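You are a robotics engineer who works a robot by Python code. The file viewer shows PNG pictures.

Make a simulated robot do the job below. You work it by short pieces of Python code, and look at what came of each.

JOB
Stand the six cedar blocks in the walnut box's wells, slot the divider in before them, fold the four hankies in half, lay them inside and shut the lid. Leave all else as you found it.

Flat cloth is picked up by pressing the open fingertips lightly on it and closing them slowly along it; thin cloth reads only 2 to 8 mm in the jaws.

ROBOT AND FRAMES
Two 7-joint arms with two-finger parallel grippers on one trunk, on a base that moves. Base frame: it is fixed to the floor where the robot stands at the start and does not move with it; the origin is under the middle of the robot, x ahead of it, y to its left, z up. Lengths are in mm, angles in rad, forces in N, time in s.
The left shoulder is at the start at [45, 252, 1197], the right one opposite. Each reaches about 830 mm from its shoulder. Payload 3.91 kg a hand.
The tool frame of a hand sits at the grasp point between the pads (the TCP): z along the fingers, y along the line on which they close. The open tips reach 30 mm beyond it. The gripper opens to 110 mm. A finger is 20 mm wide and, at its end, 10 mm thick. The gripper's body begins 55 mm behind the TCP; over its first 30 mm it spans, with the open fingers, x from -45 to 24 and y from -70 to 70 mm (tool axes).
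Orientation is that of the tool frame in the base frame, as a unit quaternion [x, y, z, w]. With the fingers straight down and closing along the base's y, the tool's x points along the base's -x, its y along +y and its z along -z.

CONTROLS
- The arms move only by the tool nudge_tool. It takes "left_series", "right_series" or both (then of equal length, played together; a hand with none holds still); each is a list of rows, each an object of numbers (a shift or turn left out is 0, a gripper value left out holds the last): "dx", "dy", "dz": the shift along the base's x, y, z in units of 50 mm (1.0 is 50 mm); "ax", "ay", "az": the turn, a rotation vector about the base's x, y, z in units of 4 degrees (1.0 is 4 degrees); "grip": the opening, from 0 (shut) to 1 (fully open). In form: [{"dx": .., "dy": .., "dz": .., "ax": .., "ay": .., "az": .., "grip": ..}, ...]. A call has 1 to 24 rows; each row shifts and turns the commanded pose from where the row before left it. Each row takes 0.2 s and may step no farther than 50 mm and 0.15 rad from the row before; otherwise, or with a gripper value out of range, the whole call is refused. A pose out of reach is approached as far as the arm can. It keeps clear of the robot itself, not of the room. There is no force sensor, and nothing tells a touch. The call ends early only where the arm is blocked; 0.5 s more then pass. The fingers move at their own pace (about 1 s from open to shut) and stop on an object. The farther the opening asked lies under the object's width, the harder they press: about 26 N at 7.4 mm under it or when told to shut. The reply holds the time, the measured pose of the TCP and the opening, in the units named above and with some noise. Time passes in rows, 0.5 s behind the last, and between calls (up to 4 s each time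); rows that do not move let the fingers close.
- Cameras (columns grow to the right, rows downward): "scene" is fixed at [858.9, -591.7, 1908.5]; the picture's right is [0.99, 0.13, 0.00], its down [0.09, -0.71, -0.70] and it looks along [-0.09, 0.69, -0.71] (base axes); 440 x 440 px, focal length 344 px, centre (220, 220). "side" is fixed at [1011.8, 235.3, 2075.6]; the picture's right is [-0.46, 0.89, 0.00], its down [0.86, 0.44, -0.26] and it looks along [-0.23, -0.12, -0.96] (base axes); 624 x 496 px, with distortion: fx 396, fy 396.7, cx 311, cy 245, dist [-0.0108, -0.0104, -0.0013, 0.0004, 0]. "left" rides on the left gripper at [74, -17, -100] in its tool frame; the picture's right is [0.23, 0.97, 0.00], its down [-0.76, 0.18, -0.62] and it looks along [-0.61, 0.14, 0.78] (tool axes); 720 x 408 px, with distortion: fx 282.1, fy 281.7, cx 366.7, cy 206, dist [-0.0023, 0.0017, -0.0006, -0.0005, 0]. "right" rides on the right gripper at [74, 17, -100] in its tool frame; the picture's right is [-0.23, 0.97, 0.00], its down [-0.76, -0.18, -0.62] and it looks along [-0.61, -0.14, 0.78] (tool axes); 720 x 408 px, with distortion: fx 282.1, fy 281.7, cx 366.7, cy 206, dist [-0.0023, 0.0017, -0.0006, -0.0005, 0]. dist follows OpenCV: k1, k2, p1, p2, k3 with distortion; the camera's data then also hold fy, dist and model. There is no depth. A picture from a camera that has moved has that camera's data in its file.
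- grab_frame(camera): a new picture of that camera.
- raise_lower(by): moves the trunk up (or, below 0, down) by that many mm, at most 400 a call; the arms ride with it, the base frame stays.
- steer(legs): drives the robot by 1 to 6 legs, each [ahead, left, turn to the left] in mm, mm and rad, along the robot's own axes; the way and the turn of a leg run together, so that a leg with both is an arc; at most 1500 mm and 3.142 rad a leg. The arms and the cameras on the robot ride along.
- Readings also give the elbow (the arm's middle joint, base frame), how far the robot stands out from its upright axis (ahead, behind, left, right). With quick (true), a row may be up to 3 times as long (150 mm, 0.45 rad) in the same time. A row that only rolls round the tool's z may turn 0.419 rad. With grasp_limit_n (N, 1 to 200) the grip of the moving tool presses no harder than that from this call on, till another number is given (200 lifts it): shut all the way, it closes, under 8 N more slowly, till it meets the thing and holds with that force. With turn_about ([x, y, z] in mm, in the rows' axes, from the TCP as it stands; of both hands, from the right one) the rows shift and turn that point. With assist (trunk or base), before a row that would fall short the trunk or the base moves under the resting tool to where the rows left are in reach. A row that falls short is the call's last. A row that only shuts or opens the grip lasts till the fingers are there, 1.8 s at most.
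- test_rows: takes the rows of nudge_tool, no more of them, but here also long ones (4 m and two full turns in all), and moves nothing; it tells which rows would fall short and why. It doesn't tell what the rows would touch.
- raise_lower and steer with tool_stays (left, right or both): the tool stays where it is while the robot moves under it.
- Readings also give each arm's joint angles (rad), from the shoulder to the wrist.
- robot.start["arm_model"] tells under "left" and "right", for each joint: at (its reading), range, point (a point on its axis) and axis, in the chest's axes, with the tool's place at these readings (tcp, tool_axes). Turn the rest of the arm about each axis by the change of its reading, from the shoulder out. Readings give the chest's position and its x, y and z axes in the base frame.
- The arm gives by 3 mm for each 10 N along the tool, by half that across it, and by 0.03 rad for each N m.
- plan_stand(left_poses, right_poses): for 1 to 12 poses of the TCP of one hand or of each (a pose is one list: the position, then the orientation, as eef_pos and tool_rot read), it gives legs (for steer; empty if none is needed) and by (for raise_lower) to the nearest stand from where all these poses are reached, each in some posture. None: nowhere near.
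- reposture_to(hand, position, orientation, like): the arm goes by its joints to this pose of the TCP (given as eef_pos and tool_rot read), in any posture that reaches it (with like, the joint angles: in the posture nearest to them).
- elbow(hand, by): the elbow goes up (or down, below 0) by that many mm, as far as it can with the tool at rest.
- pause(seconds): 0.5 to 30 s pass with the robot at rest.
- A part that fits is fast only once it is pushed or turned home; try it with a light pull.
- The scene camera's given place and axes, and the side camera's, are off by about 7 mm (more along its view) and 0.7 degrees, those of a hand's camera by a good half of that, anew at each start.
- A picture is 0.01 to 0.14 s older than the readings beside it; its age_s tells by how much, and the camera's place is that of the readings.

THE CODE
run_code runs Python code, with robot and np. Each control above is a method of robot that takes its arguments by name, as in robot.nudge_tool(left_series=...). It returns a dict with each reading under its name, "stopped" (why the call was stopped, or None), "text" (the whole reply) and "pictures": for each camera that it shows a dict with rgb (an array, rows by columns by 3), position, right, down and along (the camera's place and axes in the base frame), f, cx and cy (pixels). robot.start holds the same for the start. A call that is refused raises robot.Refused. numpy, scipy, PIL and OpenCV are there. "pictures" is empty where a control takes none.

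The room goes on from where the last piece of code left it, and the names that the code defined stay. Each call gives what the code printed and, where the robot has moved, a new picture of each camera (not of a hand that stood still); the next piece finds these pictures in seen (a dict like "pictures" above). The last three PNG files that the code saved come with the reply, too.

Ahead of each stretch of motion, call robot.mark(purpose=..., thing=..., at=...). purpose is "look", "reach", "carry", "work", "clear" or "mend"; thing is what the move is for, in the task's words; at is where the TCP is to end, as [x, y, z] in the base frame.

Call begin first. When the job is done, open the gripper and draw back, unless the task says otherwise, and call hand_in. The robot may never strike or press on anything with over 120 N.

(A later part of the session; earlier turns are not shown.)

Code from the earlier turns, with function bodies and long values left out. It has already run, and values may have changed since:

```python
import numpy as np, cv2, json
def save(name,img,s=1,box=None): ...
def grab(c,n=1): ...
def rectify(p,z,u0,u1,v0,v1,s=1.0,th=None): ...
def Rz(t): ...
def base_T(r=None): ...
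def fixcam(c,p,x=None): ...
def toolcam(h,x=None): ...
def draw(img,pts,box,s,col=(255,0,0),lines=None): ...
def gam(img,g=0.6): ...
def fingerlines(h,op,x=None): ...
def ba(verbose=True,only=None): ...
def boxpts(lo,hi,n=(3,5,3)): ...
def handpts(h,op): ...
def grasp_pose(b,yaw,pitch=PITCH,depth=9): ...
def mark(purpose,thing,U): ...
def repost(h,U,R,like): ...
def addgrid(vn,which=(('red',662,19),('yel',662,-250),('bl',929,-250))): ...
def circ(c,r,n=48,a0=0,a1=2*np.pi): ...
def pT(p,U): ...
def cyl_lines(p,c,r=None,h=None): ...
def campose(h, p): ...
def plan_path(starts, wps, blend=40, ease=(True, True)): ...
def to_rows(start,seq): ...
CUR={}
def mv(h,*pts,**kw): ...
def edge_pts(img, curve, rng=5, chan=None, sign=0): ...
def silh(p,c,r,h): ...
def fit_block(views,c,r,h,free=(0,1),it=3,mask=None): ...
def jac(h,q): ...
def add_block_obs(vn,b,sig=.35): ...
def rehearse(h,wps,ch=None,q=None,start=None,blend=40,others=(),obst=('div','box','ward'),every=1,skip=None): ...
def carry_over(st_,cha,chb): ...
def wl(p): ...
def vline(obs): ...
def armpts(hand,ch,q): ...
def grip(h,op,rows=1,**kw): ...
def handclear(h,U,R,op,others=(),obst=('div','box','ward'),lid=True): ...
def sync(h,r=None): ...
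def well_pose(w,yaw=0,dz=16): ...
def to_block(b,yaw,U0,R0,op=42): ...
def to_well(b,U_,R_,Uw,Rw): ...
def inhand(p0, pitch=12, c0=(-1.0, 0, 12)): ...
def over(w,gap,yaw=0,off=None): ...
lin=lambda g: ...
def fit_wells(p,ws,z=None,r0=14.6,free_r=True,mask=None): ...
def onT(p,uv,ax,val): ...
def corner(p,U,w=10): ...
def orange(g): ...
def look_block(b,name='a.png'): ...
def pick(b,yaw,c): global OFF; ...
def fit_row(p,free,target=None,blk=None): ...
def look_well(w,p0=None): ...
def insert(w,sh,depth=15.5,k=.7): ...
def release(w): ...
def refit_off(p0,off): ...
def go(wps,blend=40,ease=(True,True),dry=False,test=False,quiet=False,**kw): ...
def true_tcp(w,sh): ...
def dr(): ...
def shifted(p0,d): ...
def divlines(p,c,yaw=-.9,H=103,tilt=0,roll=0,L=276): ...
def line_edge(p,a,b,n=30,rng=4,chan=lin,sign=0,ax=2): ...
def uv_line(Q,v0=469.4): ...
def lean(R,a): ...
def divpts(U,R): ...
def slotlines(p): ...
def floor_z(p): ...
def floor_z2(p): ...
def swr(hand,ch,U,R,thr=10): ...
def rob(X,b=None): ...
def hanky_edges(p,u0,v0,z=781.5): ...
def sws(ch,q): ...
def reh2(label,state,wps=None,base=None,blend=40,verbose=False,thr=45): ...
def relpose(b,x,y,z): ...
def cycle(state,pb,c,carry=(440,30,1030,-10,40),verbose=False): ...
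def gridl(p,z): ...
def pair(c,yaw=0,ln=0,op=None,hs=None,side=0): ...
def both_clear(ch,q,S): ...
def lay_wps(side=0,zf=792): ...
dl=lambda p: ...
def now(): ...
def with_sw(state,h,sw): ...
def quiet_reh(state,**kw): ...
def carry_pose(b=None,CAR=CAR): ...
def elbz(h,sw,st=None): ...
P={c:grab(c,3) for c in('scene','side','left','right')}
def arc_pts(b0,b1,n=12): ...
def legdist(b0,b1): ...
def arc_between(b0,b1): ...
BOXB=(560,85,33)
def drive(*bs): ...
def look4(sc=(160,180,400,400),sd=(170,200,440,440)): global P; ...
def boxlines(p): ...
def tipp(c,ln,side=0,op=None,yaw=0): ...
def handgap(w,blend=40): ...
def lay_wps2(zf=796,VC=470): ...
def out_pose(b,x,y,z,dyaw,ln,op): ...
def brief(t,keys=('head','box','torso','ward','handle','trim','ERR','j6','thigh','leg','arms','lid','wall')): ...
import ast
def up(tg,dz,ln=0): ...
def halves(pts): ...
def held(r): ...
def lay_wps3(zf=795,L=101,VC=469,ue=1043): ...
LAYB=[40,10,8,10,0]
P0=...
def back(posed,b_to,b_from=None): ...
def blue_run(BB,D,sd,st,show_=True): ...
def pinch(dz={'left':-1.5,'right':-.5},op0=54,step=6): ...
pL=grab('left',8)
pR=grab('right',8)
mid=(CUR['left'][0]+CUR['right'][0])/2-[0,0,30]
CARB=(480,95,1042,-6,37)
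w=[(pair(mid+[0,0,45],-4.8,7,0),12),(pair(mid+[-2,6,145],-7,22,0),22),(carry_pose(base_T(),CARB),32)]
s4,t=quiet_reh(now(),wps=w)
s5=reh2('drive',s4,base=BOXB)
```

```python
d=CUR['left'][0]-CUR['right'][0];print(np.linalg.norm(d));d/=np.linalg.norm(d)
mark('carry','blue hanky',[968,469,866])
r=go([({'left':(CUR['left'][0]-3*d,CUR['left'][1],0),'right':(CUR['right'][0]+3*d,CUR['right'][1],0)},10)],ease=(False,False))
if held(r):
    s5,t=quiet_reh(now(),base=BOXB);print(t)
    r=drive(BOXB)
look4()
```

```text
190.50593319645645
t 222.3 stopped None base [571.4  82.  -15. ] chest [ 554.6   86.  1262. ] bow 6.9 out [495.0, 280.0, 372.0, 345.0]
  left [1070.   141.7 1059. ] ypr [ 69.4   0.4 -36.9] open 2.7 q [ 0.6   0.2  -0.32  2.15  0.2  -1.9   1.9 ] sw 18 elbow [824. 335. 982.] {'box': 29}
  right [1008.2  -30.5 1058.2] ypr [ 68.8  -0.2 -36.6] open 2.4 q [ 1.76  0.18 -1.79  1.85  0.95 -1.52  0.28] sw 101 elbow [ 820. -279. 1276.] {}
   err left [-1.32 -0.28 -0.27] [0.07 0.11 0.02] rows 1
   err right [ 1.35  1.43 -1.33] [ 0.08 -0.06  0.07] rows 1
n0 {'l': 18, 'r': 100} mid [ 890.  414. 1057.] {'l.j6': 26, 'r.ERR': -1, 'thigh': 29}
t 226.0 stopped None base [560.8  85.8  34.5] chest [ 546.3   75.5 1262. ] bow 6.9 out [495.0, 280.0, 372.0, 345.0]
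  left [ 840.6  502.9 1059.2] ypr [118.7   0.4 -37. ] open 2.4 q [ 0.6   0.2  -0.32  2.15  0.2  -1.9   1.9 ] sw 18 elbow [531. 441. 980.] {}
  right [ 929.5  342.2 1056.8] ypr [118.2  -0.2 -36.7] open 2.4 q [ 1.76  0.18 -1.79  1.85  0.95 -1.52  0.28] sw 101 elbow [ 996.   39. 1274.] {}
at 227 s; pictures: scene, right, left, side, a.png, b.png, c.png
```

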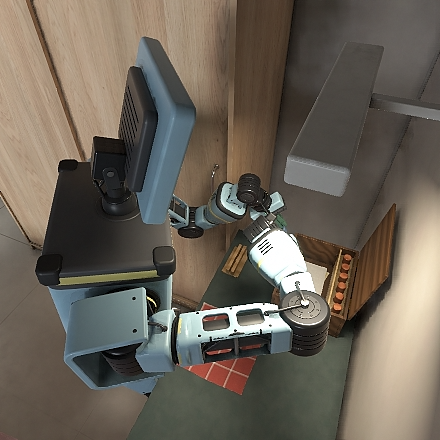

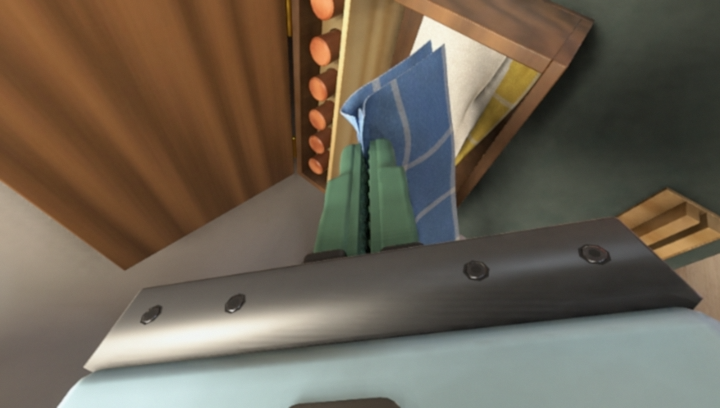

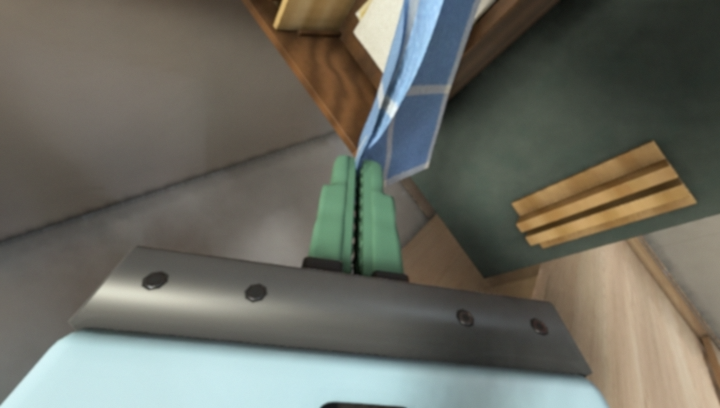

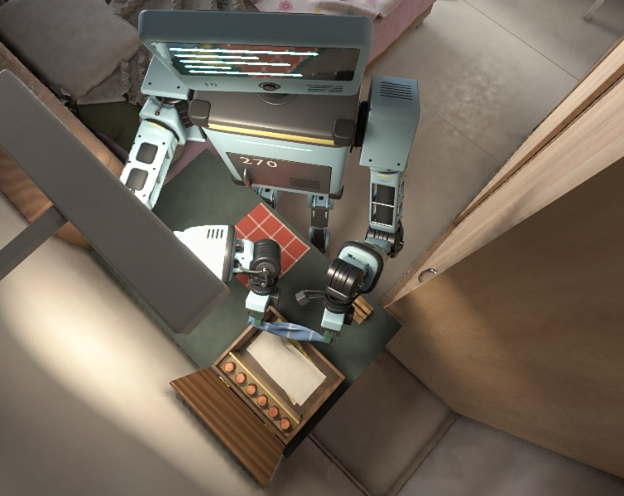

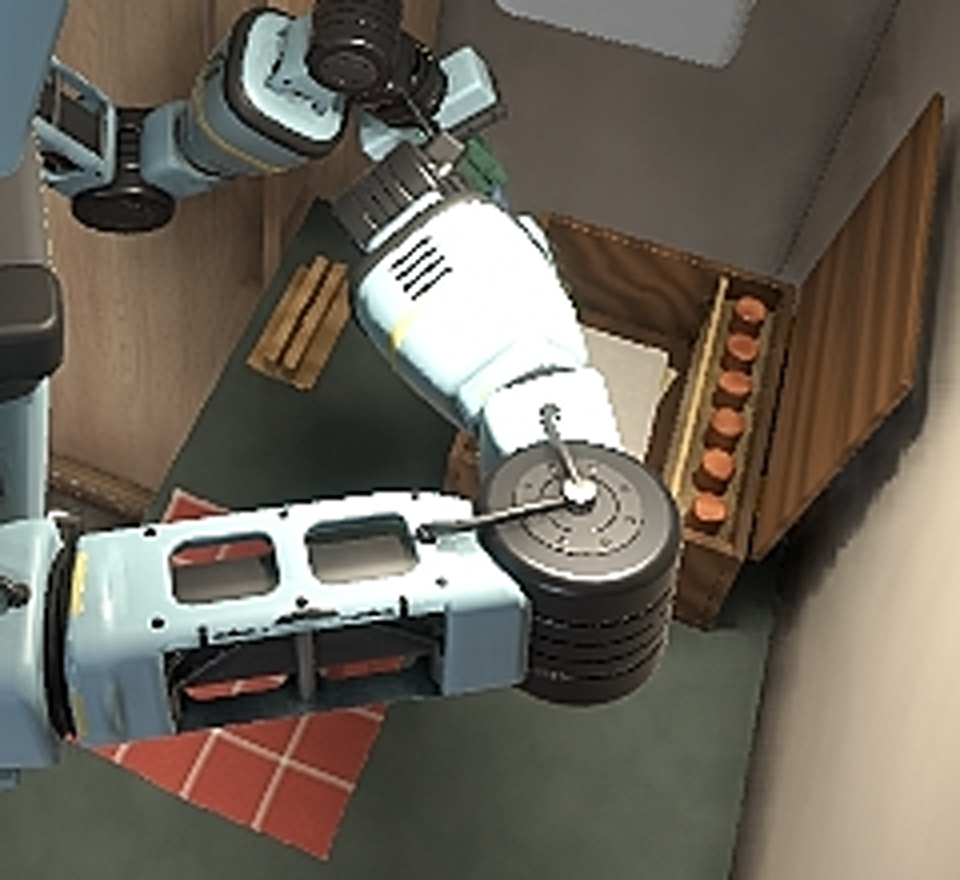

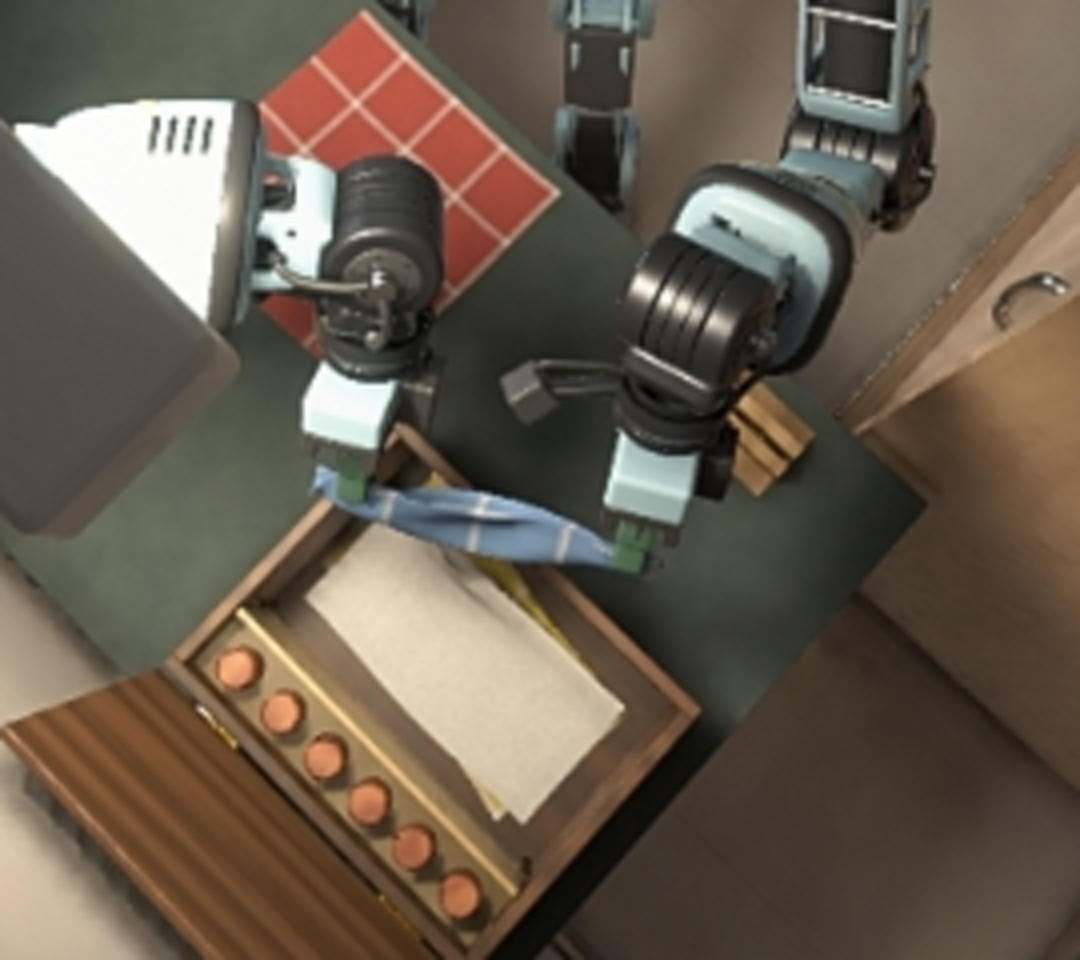

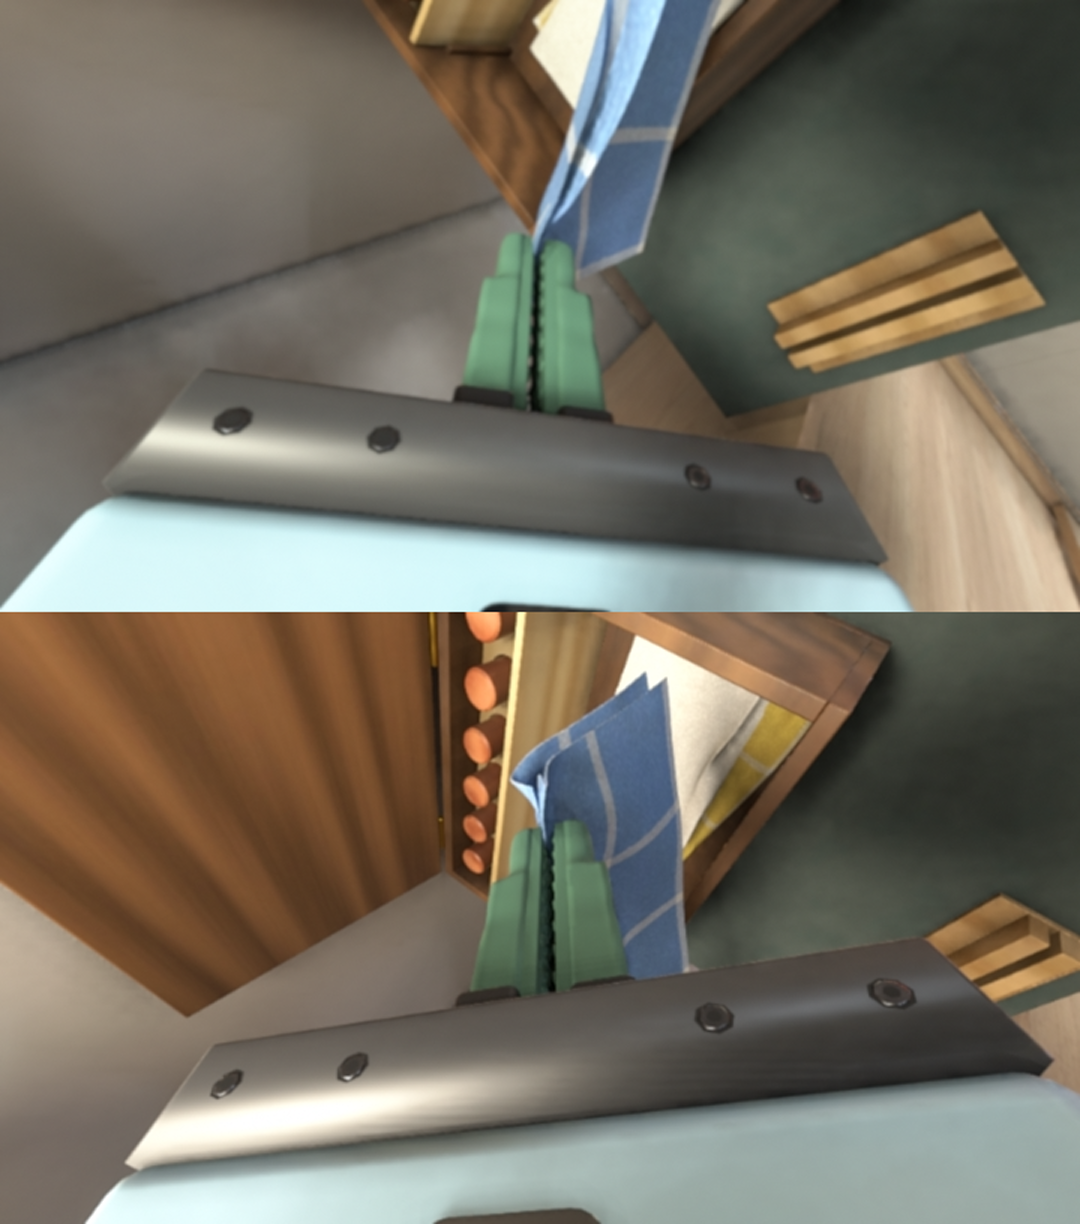

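```python
for h,uv in(('left',(428,166)),('right',(444,44)),('right',(431,41))):
    p=fixcam(h,P[h]);U,R,_=CUR[h];tip=U+R@[0,0,30]
    print(h,[(Rz(-np.radians(28.5))@(onT(p,uv,2,z)-tip)).round(0) for z in(920,930,940)])
HS=91.3
w=lay_wps3(797,102,469.5,1042)
s6,t=quiet_reh(now(),wps=w,blend=LAYB);print(t)
d=ast.literal_eval(t[t.rfind('{'):])
if min(d.values())>=7:
    r=go(w[:2],blend=40)
    if held(r):
        P0={h:grab(h,2) for h in('left','right')}
        r=go(w[2:],blend=[8,10,0])
    look4()
    save('a.png',np.vstack([P0['left']['rgb'],P0['right']['rgb']]),1.2)
```

```text
left [array([  -3.,   35., -115.]), array([  -6.,   30., -105.]), array([ -9.,  25., -95.])]
right [array([   9.,  -25., -112.]), array([   4.,  -27., -102.]), array([ -0., -29., -92.])]
right [array([  19.,  -28., -112.]), array([  14.,  -30., -102.]), array([  8., -32., -92.])]
n21 {'l': 24, 'r': 85} mid [963. 470. 861.] {'l.handle': 29, 'l.trim': 34, 'l.torso': 44, 'l.j6': 29, 'r.torso': 41, 'r.fing-rside': 39, 'l.fing-lside': 37, 'l.fing-divider': 18, 'r.fing-divider': 18, 'l.motor-lside': 9, 'r.rail-front': 9}
t 229.9 stopped None base [560.7  85.9  34.6] chest [ 546.    75.8 1262.2] bow 6.8 out [697.0, 280.0, 313.0, 313.0]
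  left [1028.3  562.3  950.3] ypr [ 90.1  -0.1 -20.4] open 2.4 q [ 1.15 -0.01 -0.4   0.72  0.46 -1.38  1.24] sw 20 elbow [ 676.  452. 1113.] {'torso': 49}
  right [1033.8  376.8  953.9] ypr [ 90.    0.1 -20.2] open 2.4 q [ 1.53  0.04 -1.73  1.09  1.14 -1.39  0.17] sw 94 elbow [ 966.   77. 1203.] {}
   err left [-2.21  0.51  0.5 ] [-0.08 -0.24  0.19] rows 11
   err right [ 1.27 -0.15  1.94] [ 0.19 -0.15  0.05] rows 11
t 232.7 stopped None base [560.7  85.9  34.6] chest [ 545.    75.  1263.7] bow 6.8 out [662.0, 280.0, 312.0, 308.0]
  left [964.9 559.4 858. ] ypr [89.9 -0.  -1.1] open 2.8 q [ 1.18 -0.05 -0.46  0.39  0.39 -1.4   1.19] sw 23 elbow [ 689.  441. 1123.] {'torso': 42}
  right [964.1 376.4 860.6] ypr [89.9 -0.4 -0.9] open 2.4 q [ 1.32 -0.02 -1.63  0.92  1.28 -1.32  0.02] sw 83 elbow [ 941.   81. 1138.] {'torso': 41}
   err left [ 3.01  0.12 -1.35] [ 0.1  -0.02 -0.18] rows 11
   err right [-0.05 -0.87 -0.48] [-0.28  0.13  0.13] rows 11
at 233 s; pictures: scene, right, left, side, b.png, c.png, a.png
```

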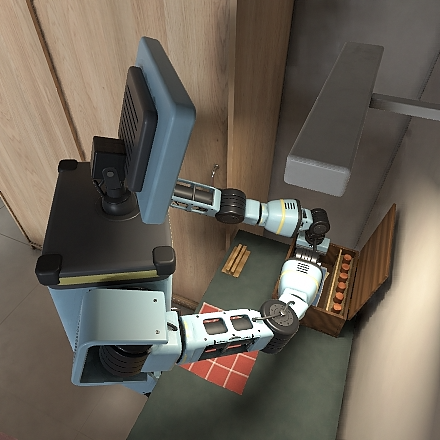

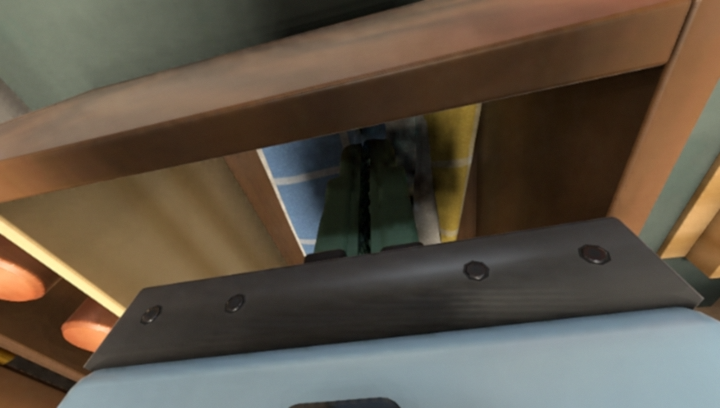

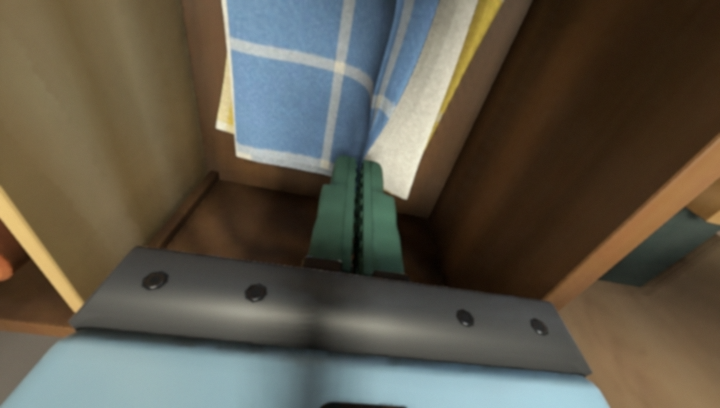

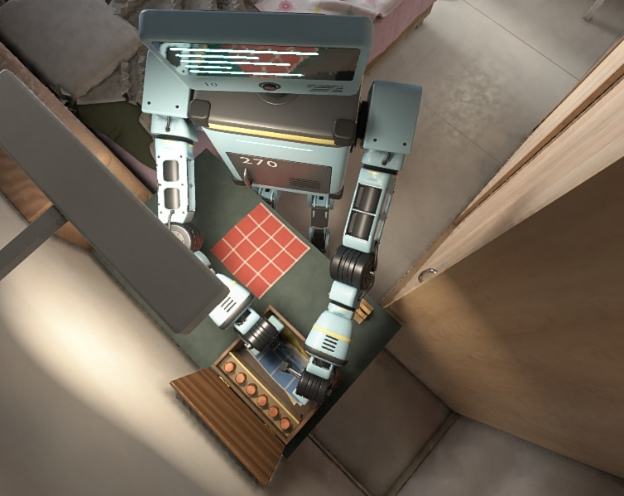

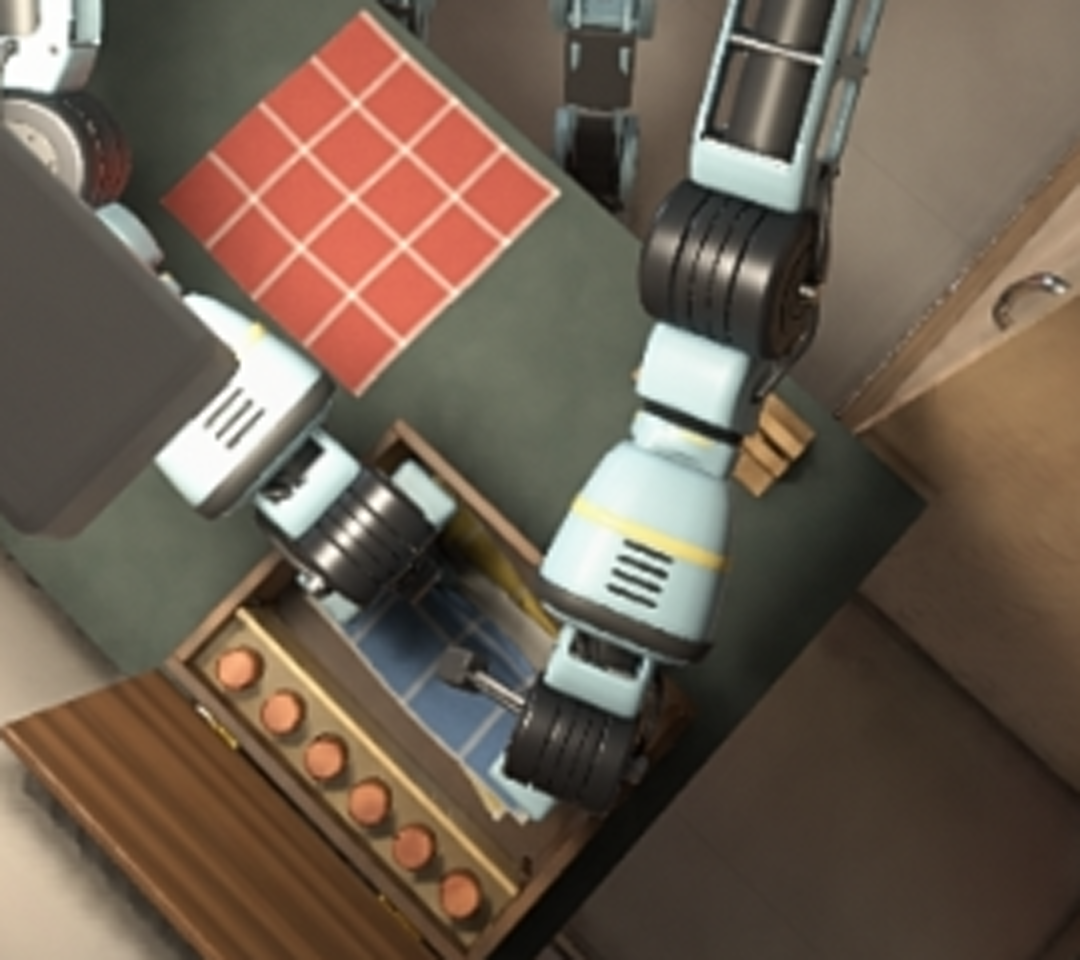

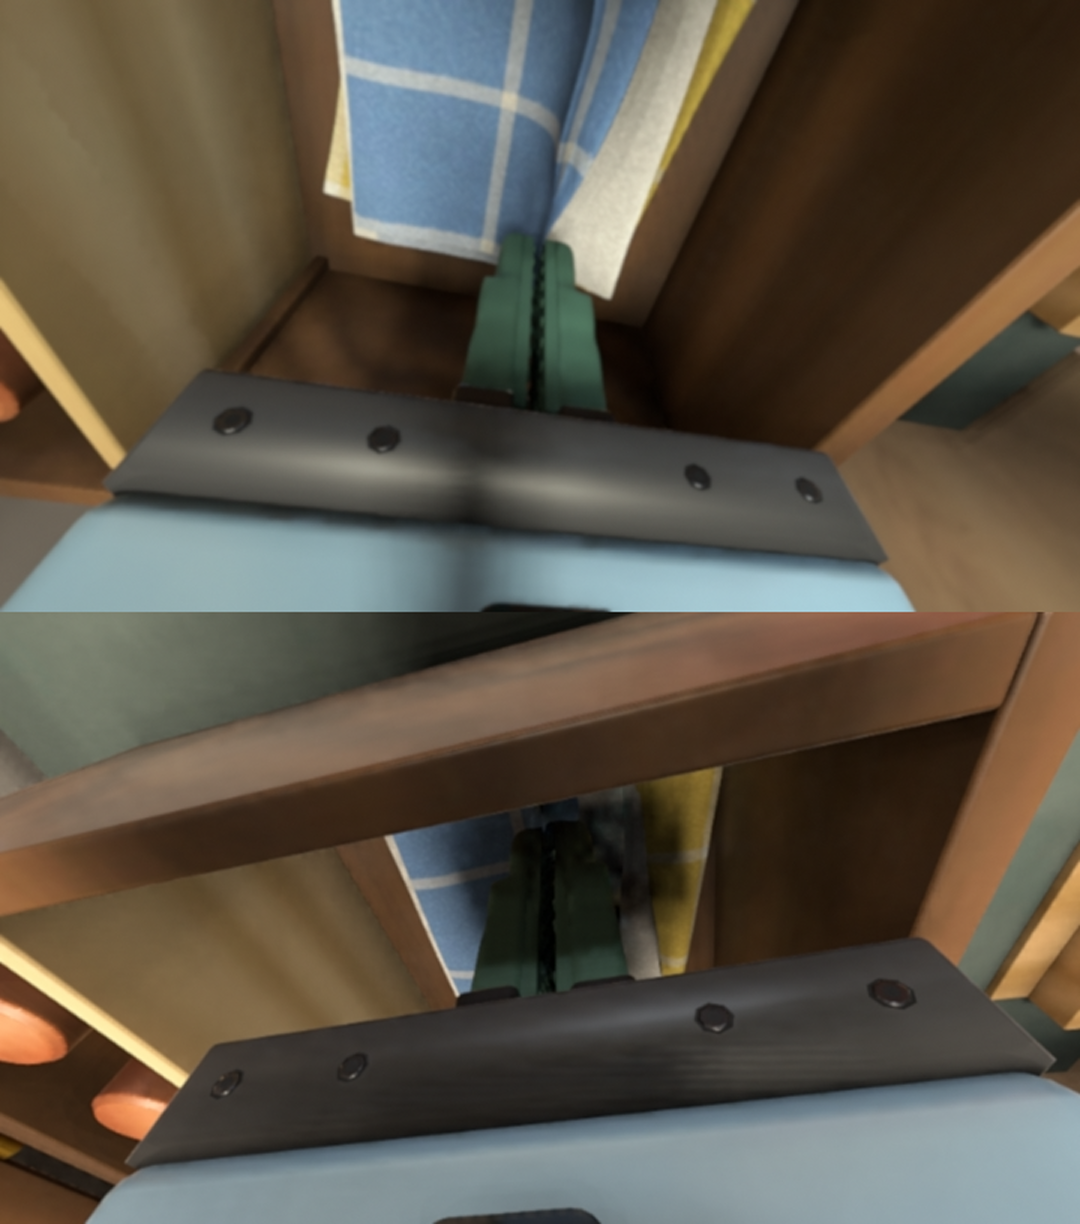

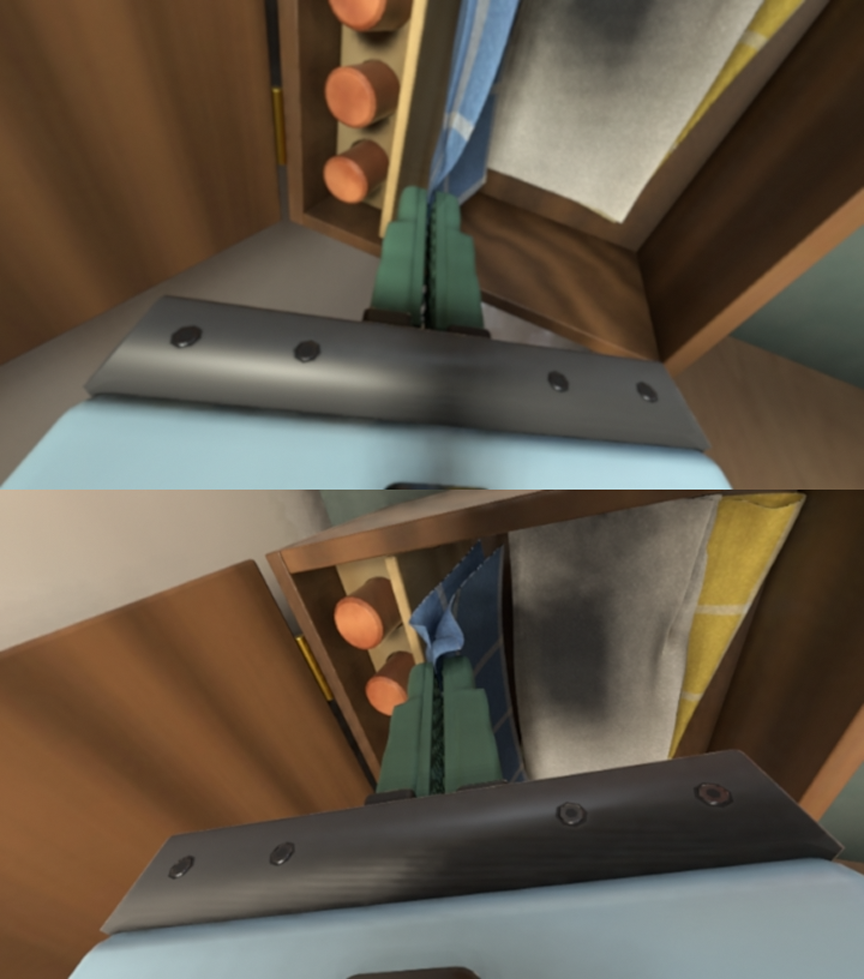

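```python
mark('clear','blue hanky',[966,457,975])
r=grip(['left','right'],30)
P={c:grab(c,3) for c in('left','right')}
save('c.png',gam(np.vstack([P['left']['rgb'],P['right']['rgb']]),.7),1.5)
st=now();cR=np.array([781.5,142,781.])
def red_run(RB,st,CARR=(480,80,1040,-9,37)):
    pre=back(pair(cR+[0,0,172],(RB[2]-8)*.6,22,54),RB)
    w=[(pair([968,469,880],0,4,36),20),(pair([966,457,948],3,17,46),30),(pre,36)]
    s1,t=quiet_reh(st,wps=w);print('  out',brief(t),{h:s1[3][h][0].round(0) for h in s1[3]})
    s2,t=quiet_reh(s1,base=RB);print('  turn',brief(t),legdist(st[0],RB).min())
    s3,t=quiet_reh(s2,wps=[(pair(cR+[0,0,60],0,4,54),30),(pair(cR+[0,0,-4],0,0,54),18)]);print('  reach',brief(t))
    s4,t=quiet_reh(s3,wps=[(pair(cR+[0,0,40],0,8,0),16),(pair(cR+[0,0,135],RB[2]*.2,23,0),24),(carry_pose(RB,CARR),34)]);print('  lift',brief(t))
    s5,t=quiet_reh(s4,base=BOXB);print('  drive',brief(t),legdist(RB,BOXB).min())
    s6,t=quiet_reh(s5,wps=lay_wps3(800),blend=LAYB);print('  lay',brief(t))
for RB in((335,90,4),(350,40,12),(370,20,15),(360,-10,20),(380,60,8)):
    print(RB);red_run(RB,st)
```

```text
grip [('left', 30.4, array([967.7, 560.7, 859.3])), ('right', 30.2, array([963.4, 377.3, 860.4]))] None 233.2
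(335, 90, 4)
  out n10 {'l': 13, 'r': 94} mid [909. 353. 981.] {'l.j6': 12} {'left': array([865., 433., 981.]), 'right': array([952., 272., 981.])}
  turn n0 {'l': 12, 'r': 94} mid [768. 145. 978.] {'l.j6': 12} 344.0
  reach n9 {'l': 10, 'r': 92} mid [782. 142. 807.] {'l.j6': 13}
  lift n12 {'l': 16, 'r': 95} mid [ 790.  205. 1064.] {'l.j6': 29}
  drive n0 {'l': 16, 'r': 95} mid [ 902.  406. 1064.] {'l.j6': 29, 'thigh': 29} 343.0
  lay n20 {'l': 23, 'r': 80} mid [965. 469. 864.] {}
(350, 40, 12)
  out n10 {'l': 13, 'r': 94} mid [910. 341. 981.] {'l.j6': 14} {'left': array([871., 424., 981.]), 'right': array([948., 259., 981.])}
  turn n0 {'l': 13, 'r': 94} mid [768. 143. 978.] {'l.j6': 14} 343.0
  reach n9 {'l': 12, 'r': 91} mid [782. 142. 807.] {'l.torso': 31, 'l.j6': 16}
  lift n12 {'l': 15, 'r': 96} mid [ 785.  217. 1064.] {'l.j6': 28}
  drive n0 {'l': 15, 'r': 96} mid [ 902.  406. 1064.] {'l.j6': 28, 'thigh': 29} 342.0
  lay n20 {'l': 22, 'r': 80} mid [965. 469. 864.] {}
(370, 20, 15)
  out n10 {'l': 13, 'r': 93} mid [897. 334. 981.] {'l.j6': 10} {'left': array([860., 418., 981.]), 'right': array([934., 251., 981.])}
  turn n0 {'l': 13, 'r': 93} mid [768. 143. 978.] {'l.j6': 10} 340.0
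  reach n9 {'l': 13, 'r': 91} mid [782. 142. 807.] {'l.j6': 12}
  lift n12 {'l': 15, 'r': 96} mid [ 795.  220. 1064.] {'l.j6': 28}
  drive n0 {'l': 15, 'r': 96} mid [ 902.  406. 1064.] {'l.j6': 28, 'thigh': 29} 340.0
  lay n20 {'l': 22, 'r': 80} mid [965. 469. 864.] {}
(360, -10, 20)
  out n10 {'l': 13, 'r': 94} mid [920. 335. 981.] {'l.j6': 20} {'left': array([886., 420., 981.]), 'right': array([954., 250., 981.])}
  turn n0 {'l': 13, 'r': 94} mid [768. 142. 978.] {'l.j6': 20} 335.0
  reach n9 {'l': 15, 'r': 91} mid [782. 142. 807.] {'l.torso': 27, 'l.j6': 23}
  lift n12 {'l': 15, 'r': 96} mid [ 766.  226. 1064.] {'l.torso': 29, 'l.j6': 28}
  drive n0 {'l': 15, 'r': 96} mid [ 902.  406. 1064.] {'l.j6': 28, 'thigh': 29} 335.0
  lay n20 {'l': 22, 'r': 80} mid [965. 469. 864.] {}
(380, 60, 8)
  out n11 {'l': 12, 'r': 93} mid [873. 334. 981.] {'l.j6': 0} {'left': array([832., 416., 981.]), 'right': array([914., 252., 981.])}
  turn n0 {'l': 12, 'r': 93} mid [768. 144. 978.] {'l.j6': 0} 343.0
  reach n9 {'l': 11, 'r': 91} mid [782. 142. 807.] {'l.j6': 1}
  lift n12 {'l': 15, 'r': 96} mid [ 826.  206. 1064.] {'l.j6': 26}
  drive n0 {'l': 15, 'r': 96} mid [ 902.  406. 1064.] {'l.j6': 29, 'thigh': 29} 343.0
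  lay n20 {'l': 22, 'r': 80} mid [965. 469. 864.] {}
at 233 s; pictures: scene, right, left, side, c.png
```

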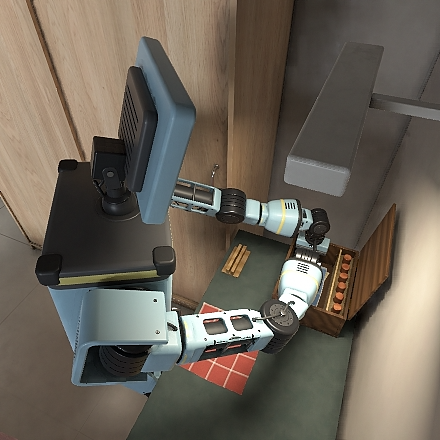

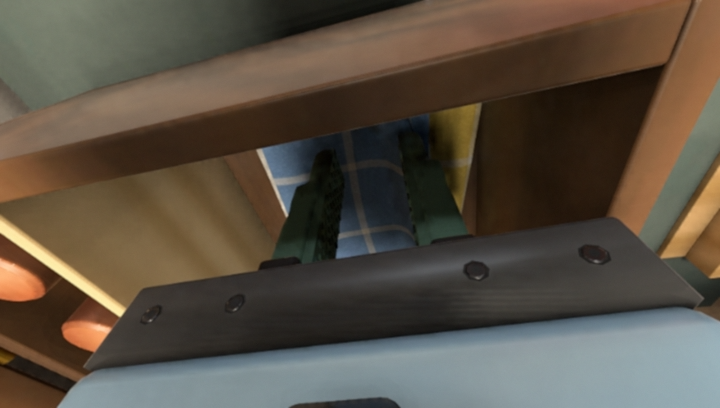

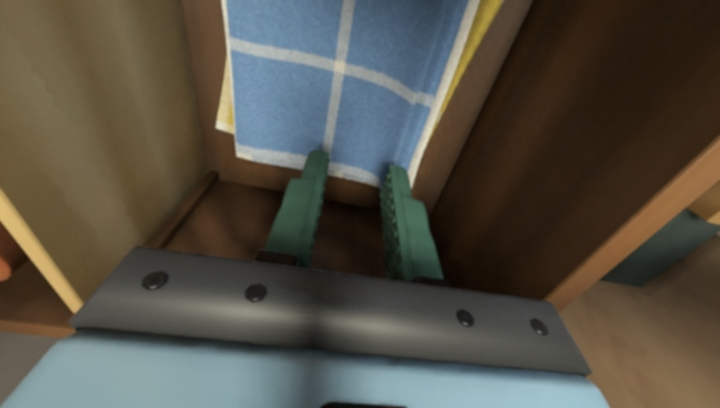

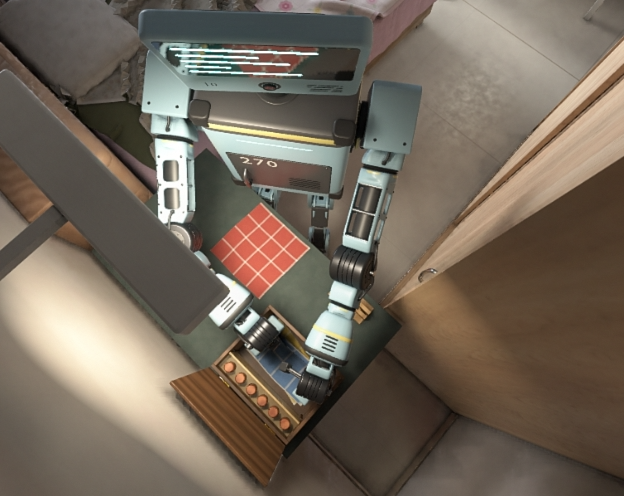

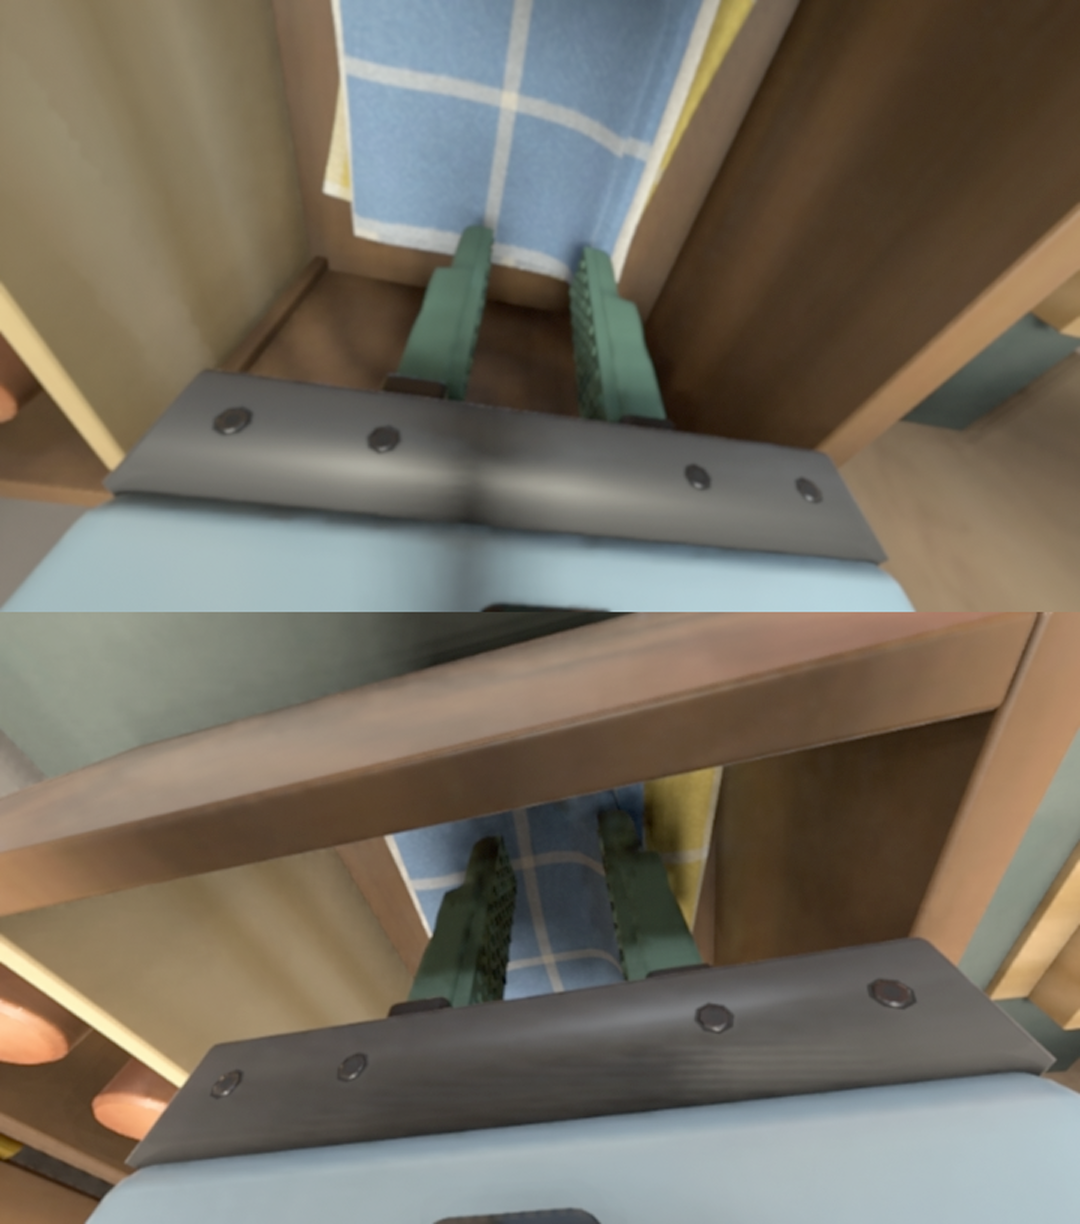

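```python
RB=(342,22,15);HS=91.5
pre=back(pair(cR+[4,0,170],4,25,54),RB)
w=[(pair([967,469,880],0,4,36),20),(pair([966,457,948],3,17,46),30),(pre,36)]
s1=reh2('out',now(),wps=w);print(handgap(w));s2=reh2('turn',s1,base=RB)
r=go(w)
look4()
save('a.png',rectify(fixcam('side',grab('side',8)),802,880,1140,300,640,3))
```

```text
out      n10 {'l': 13, 'r': 95} mid [926. 343. 978.] {'l.handle': 43, 'l.torso': 40, 'l.motor-lside': 16, 'r.torso': 42, 'r.rail-front': 16, 'arms': 42, 'l.fing-front': 30, 'r.fing-front': 30, 'l.j6': 35, 'r.fing-rside': 30}
[42, 42, 42, 42, 42, 40, 39, 39, 41, 42]
  turn     n0 {'l': 13, 'r': 95} mid [770. 143. 975.] {'l.torso': 40, 'l.j6': 35, 'l.fing-front': 38}
t 235.9 stopped None base [560.7  85.9  34.6] chest [ 545.3   75.1 1263.6] bow 6.9 out [511.0, 280.0, 324.0, 432.0]
  left [888.6 425.8 978.5] ypr [113.5   0.  -25. ] open 54.0 q [ 0.59  0.06 -0.49  1.9   0.15 -1.87  1.93] sw 16 elbow [558. 400. 974.] {'torso': 44}
  right [962.1 258.2 979.4] ypr [113.4   0.4 -24.9] open 54.3 q [ 1.61  0.44 -1.82  1.96  0.96 -1.43  0.26] sw 97 elbow [1027.  -42. 1225.] {}
   err left [-0.29  0.84  2.04] [-0.05  0.14 -0.1 ] rows 10
   err right [-2.02 -0.68  2.78] [ 0.37  0.19 -0.11] rows 10
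at 236 s; pictures: scene, right, left, side, b.png, c.png, a.png
```

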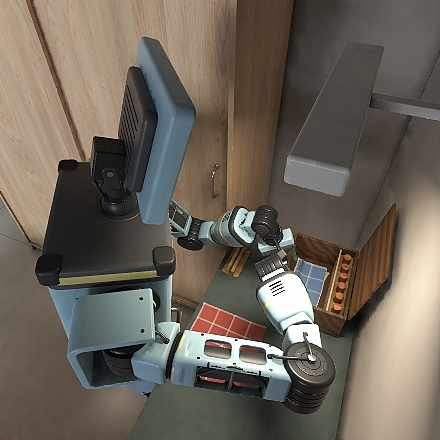

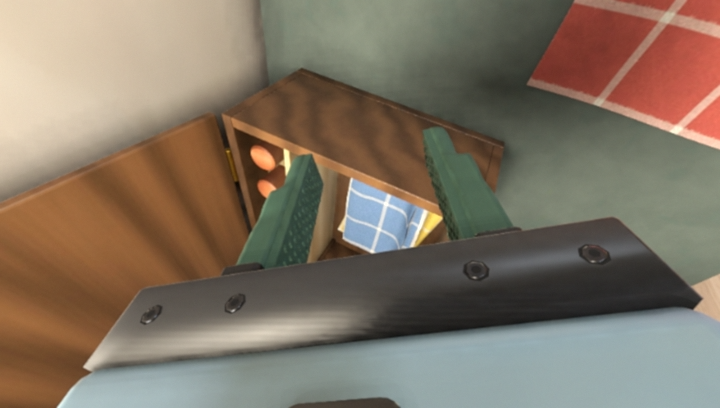

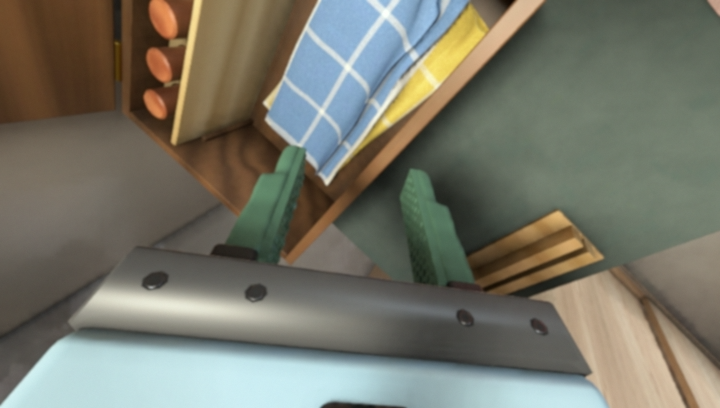

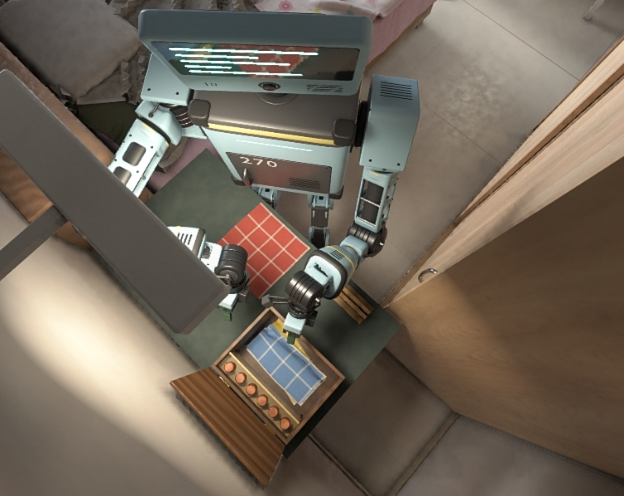

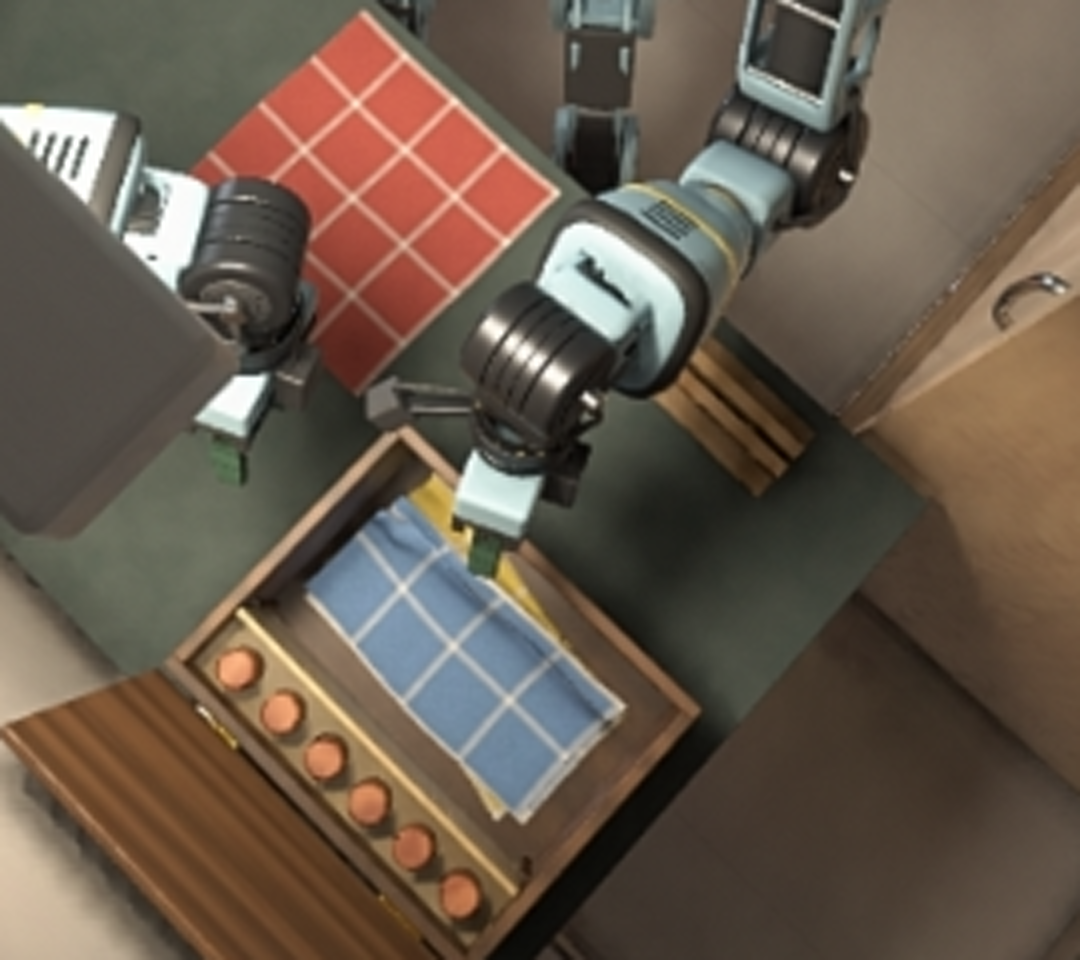

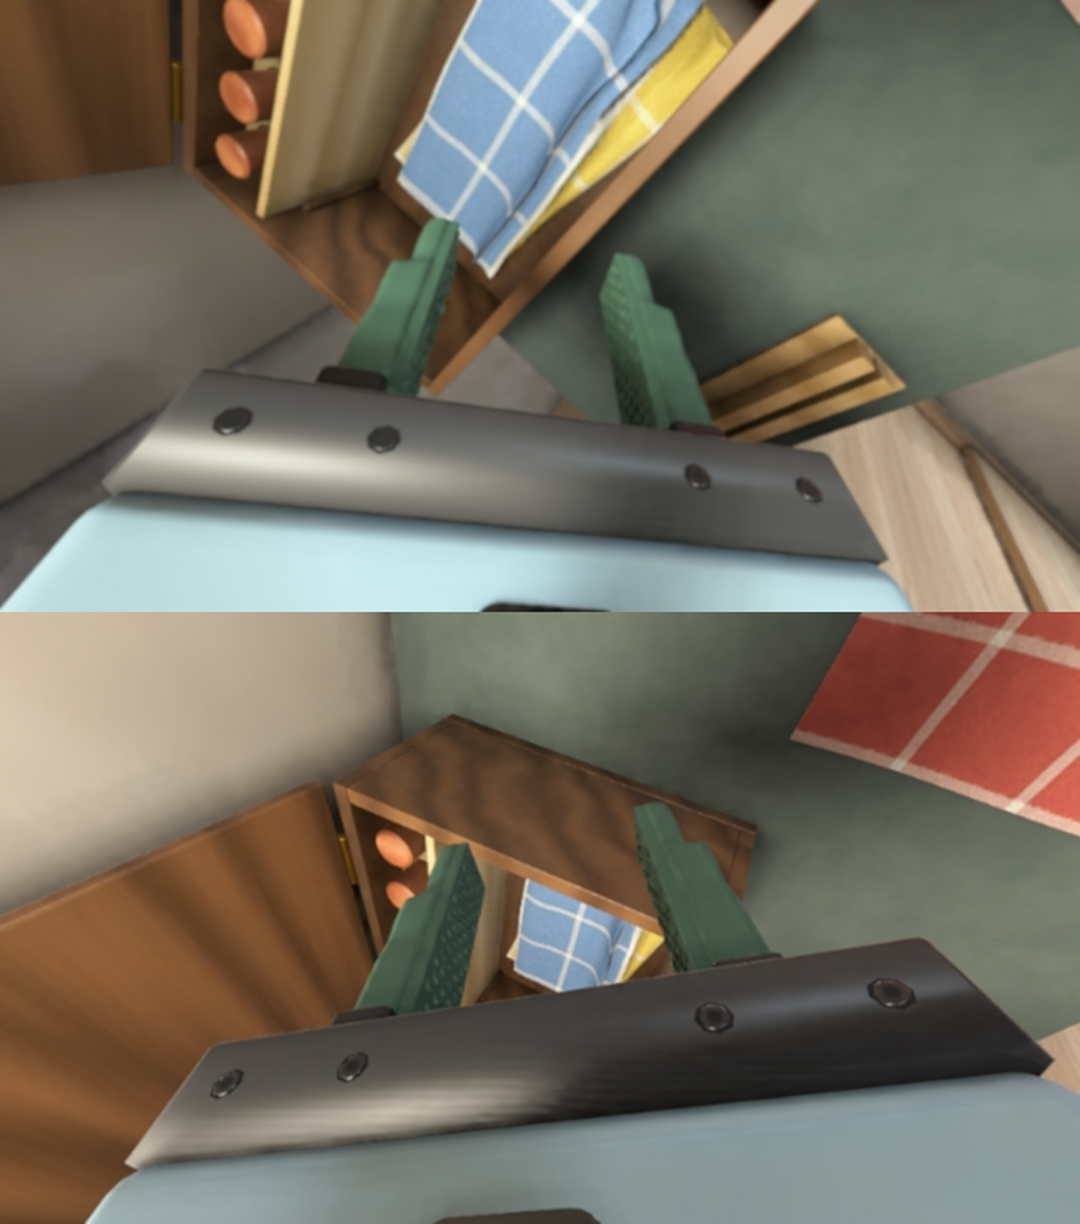

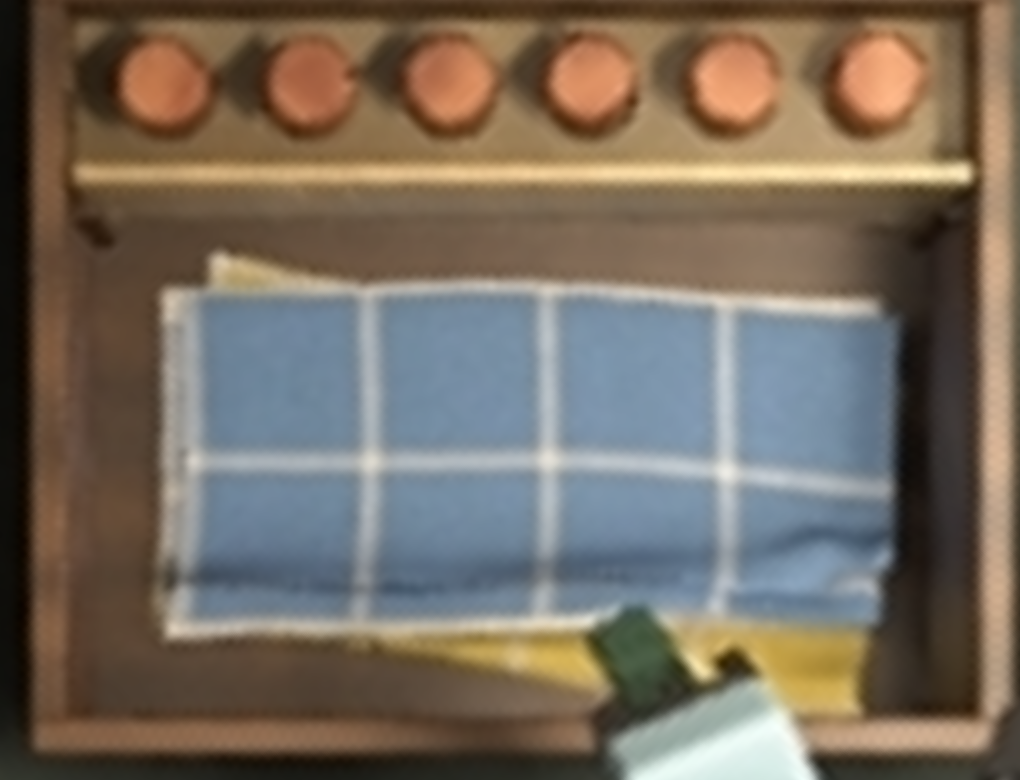

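```python
mark('reach','red hanky',cR+[0,0,28])
r=drive(RB)
look4((120,240,360,440),(120,120,420,400))
```

```text
t 238.2 stopped None base [351.7  21.8  14.9] chest [ 331.4   18.5 1263. ] bow 6.9 out [512.0, 280.0, 324.0, 431.0]
  left [771.9 235.8 978.8] ypr [ 93.8   0.  -24.8] open 54.0 q [ 0.59  0.06 -0.49  1.9   0.15 -1.87  1.93] sw 16 elbow [452. 319. 974.] {'torso': 44}
  right [784.8  53.3 979.6] ypr [ 93.7   0.4 -24.9] open 54.3 q [ 1.61  0.44 -1.82  1.96  0.96 -1.43  0.25] sw 97 elbow [ 746. -249. 1228.] {}
at 238 s; pictures: scene, right, left, side, a.png, b.png, c.png
```

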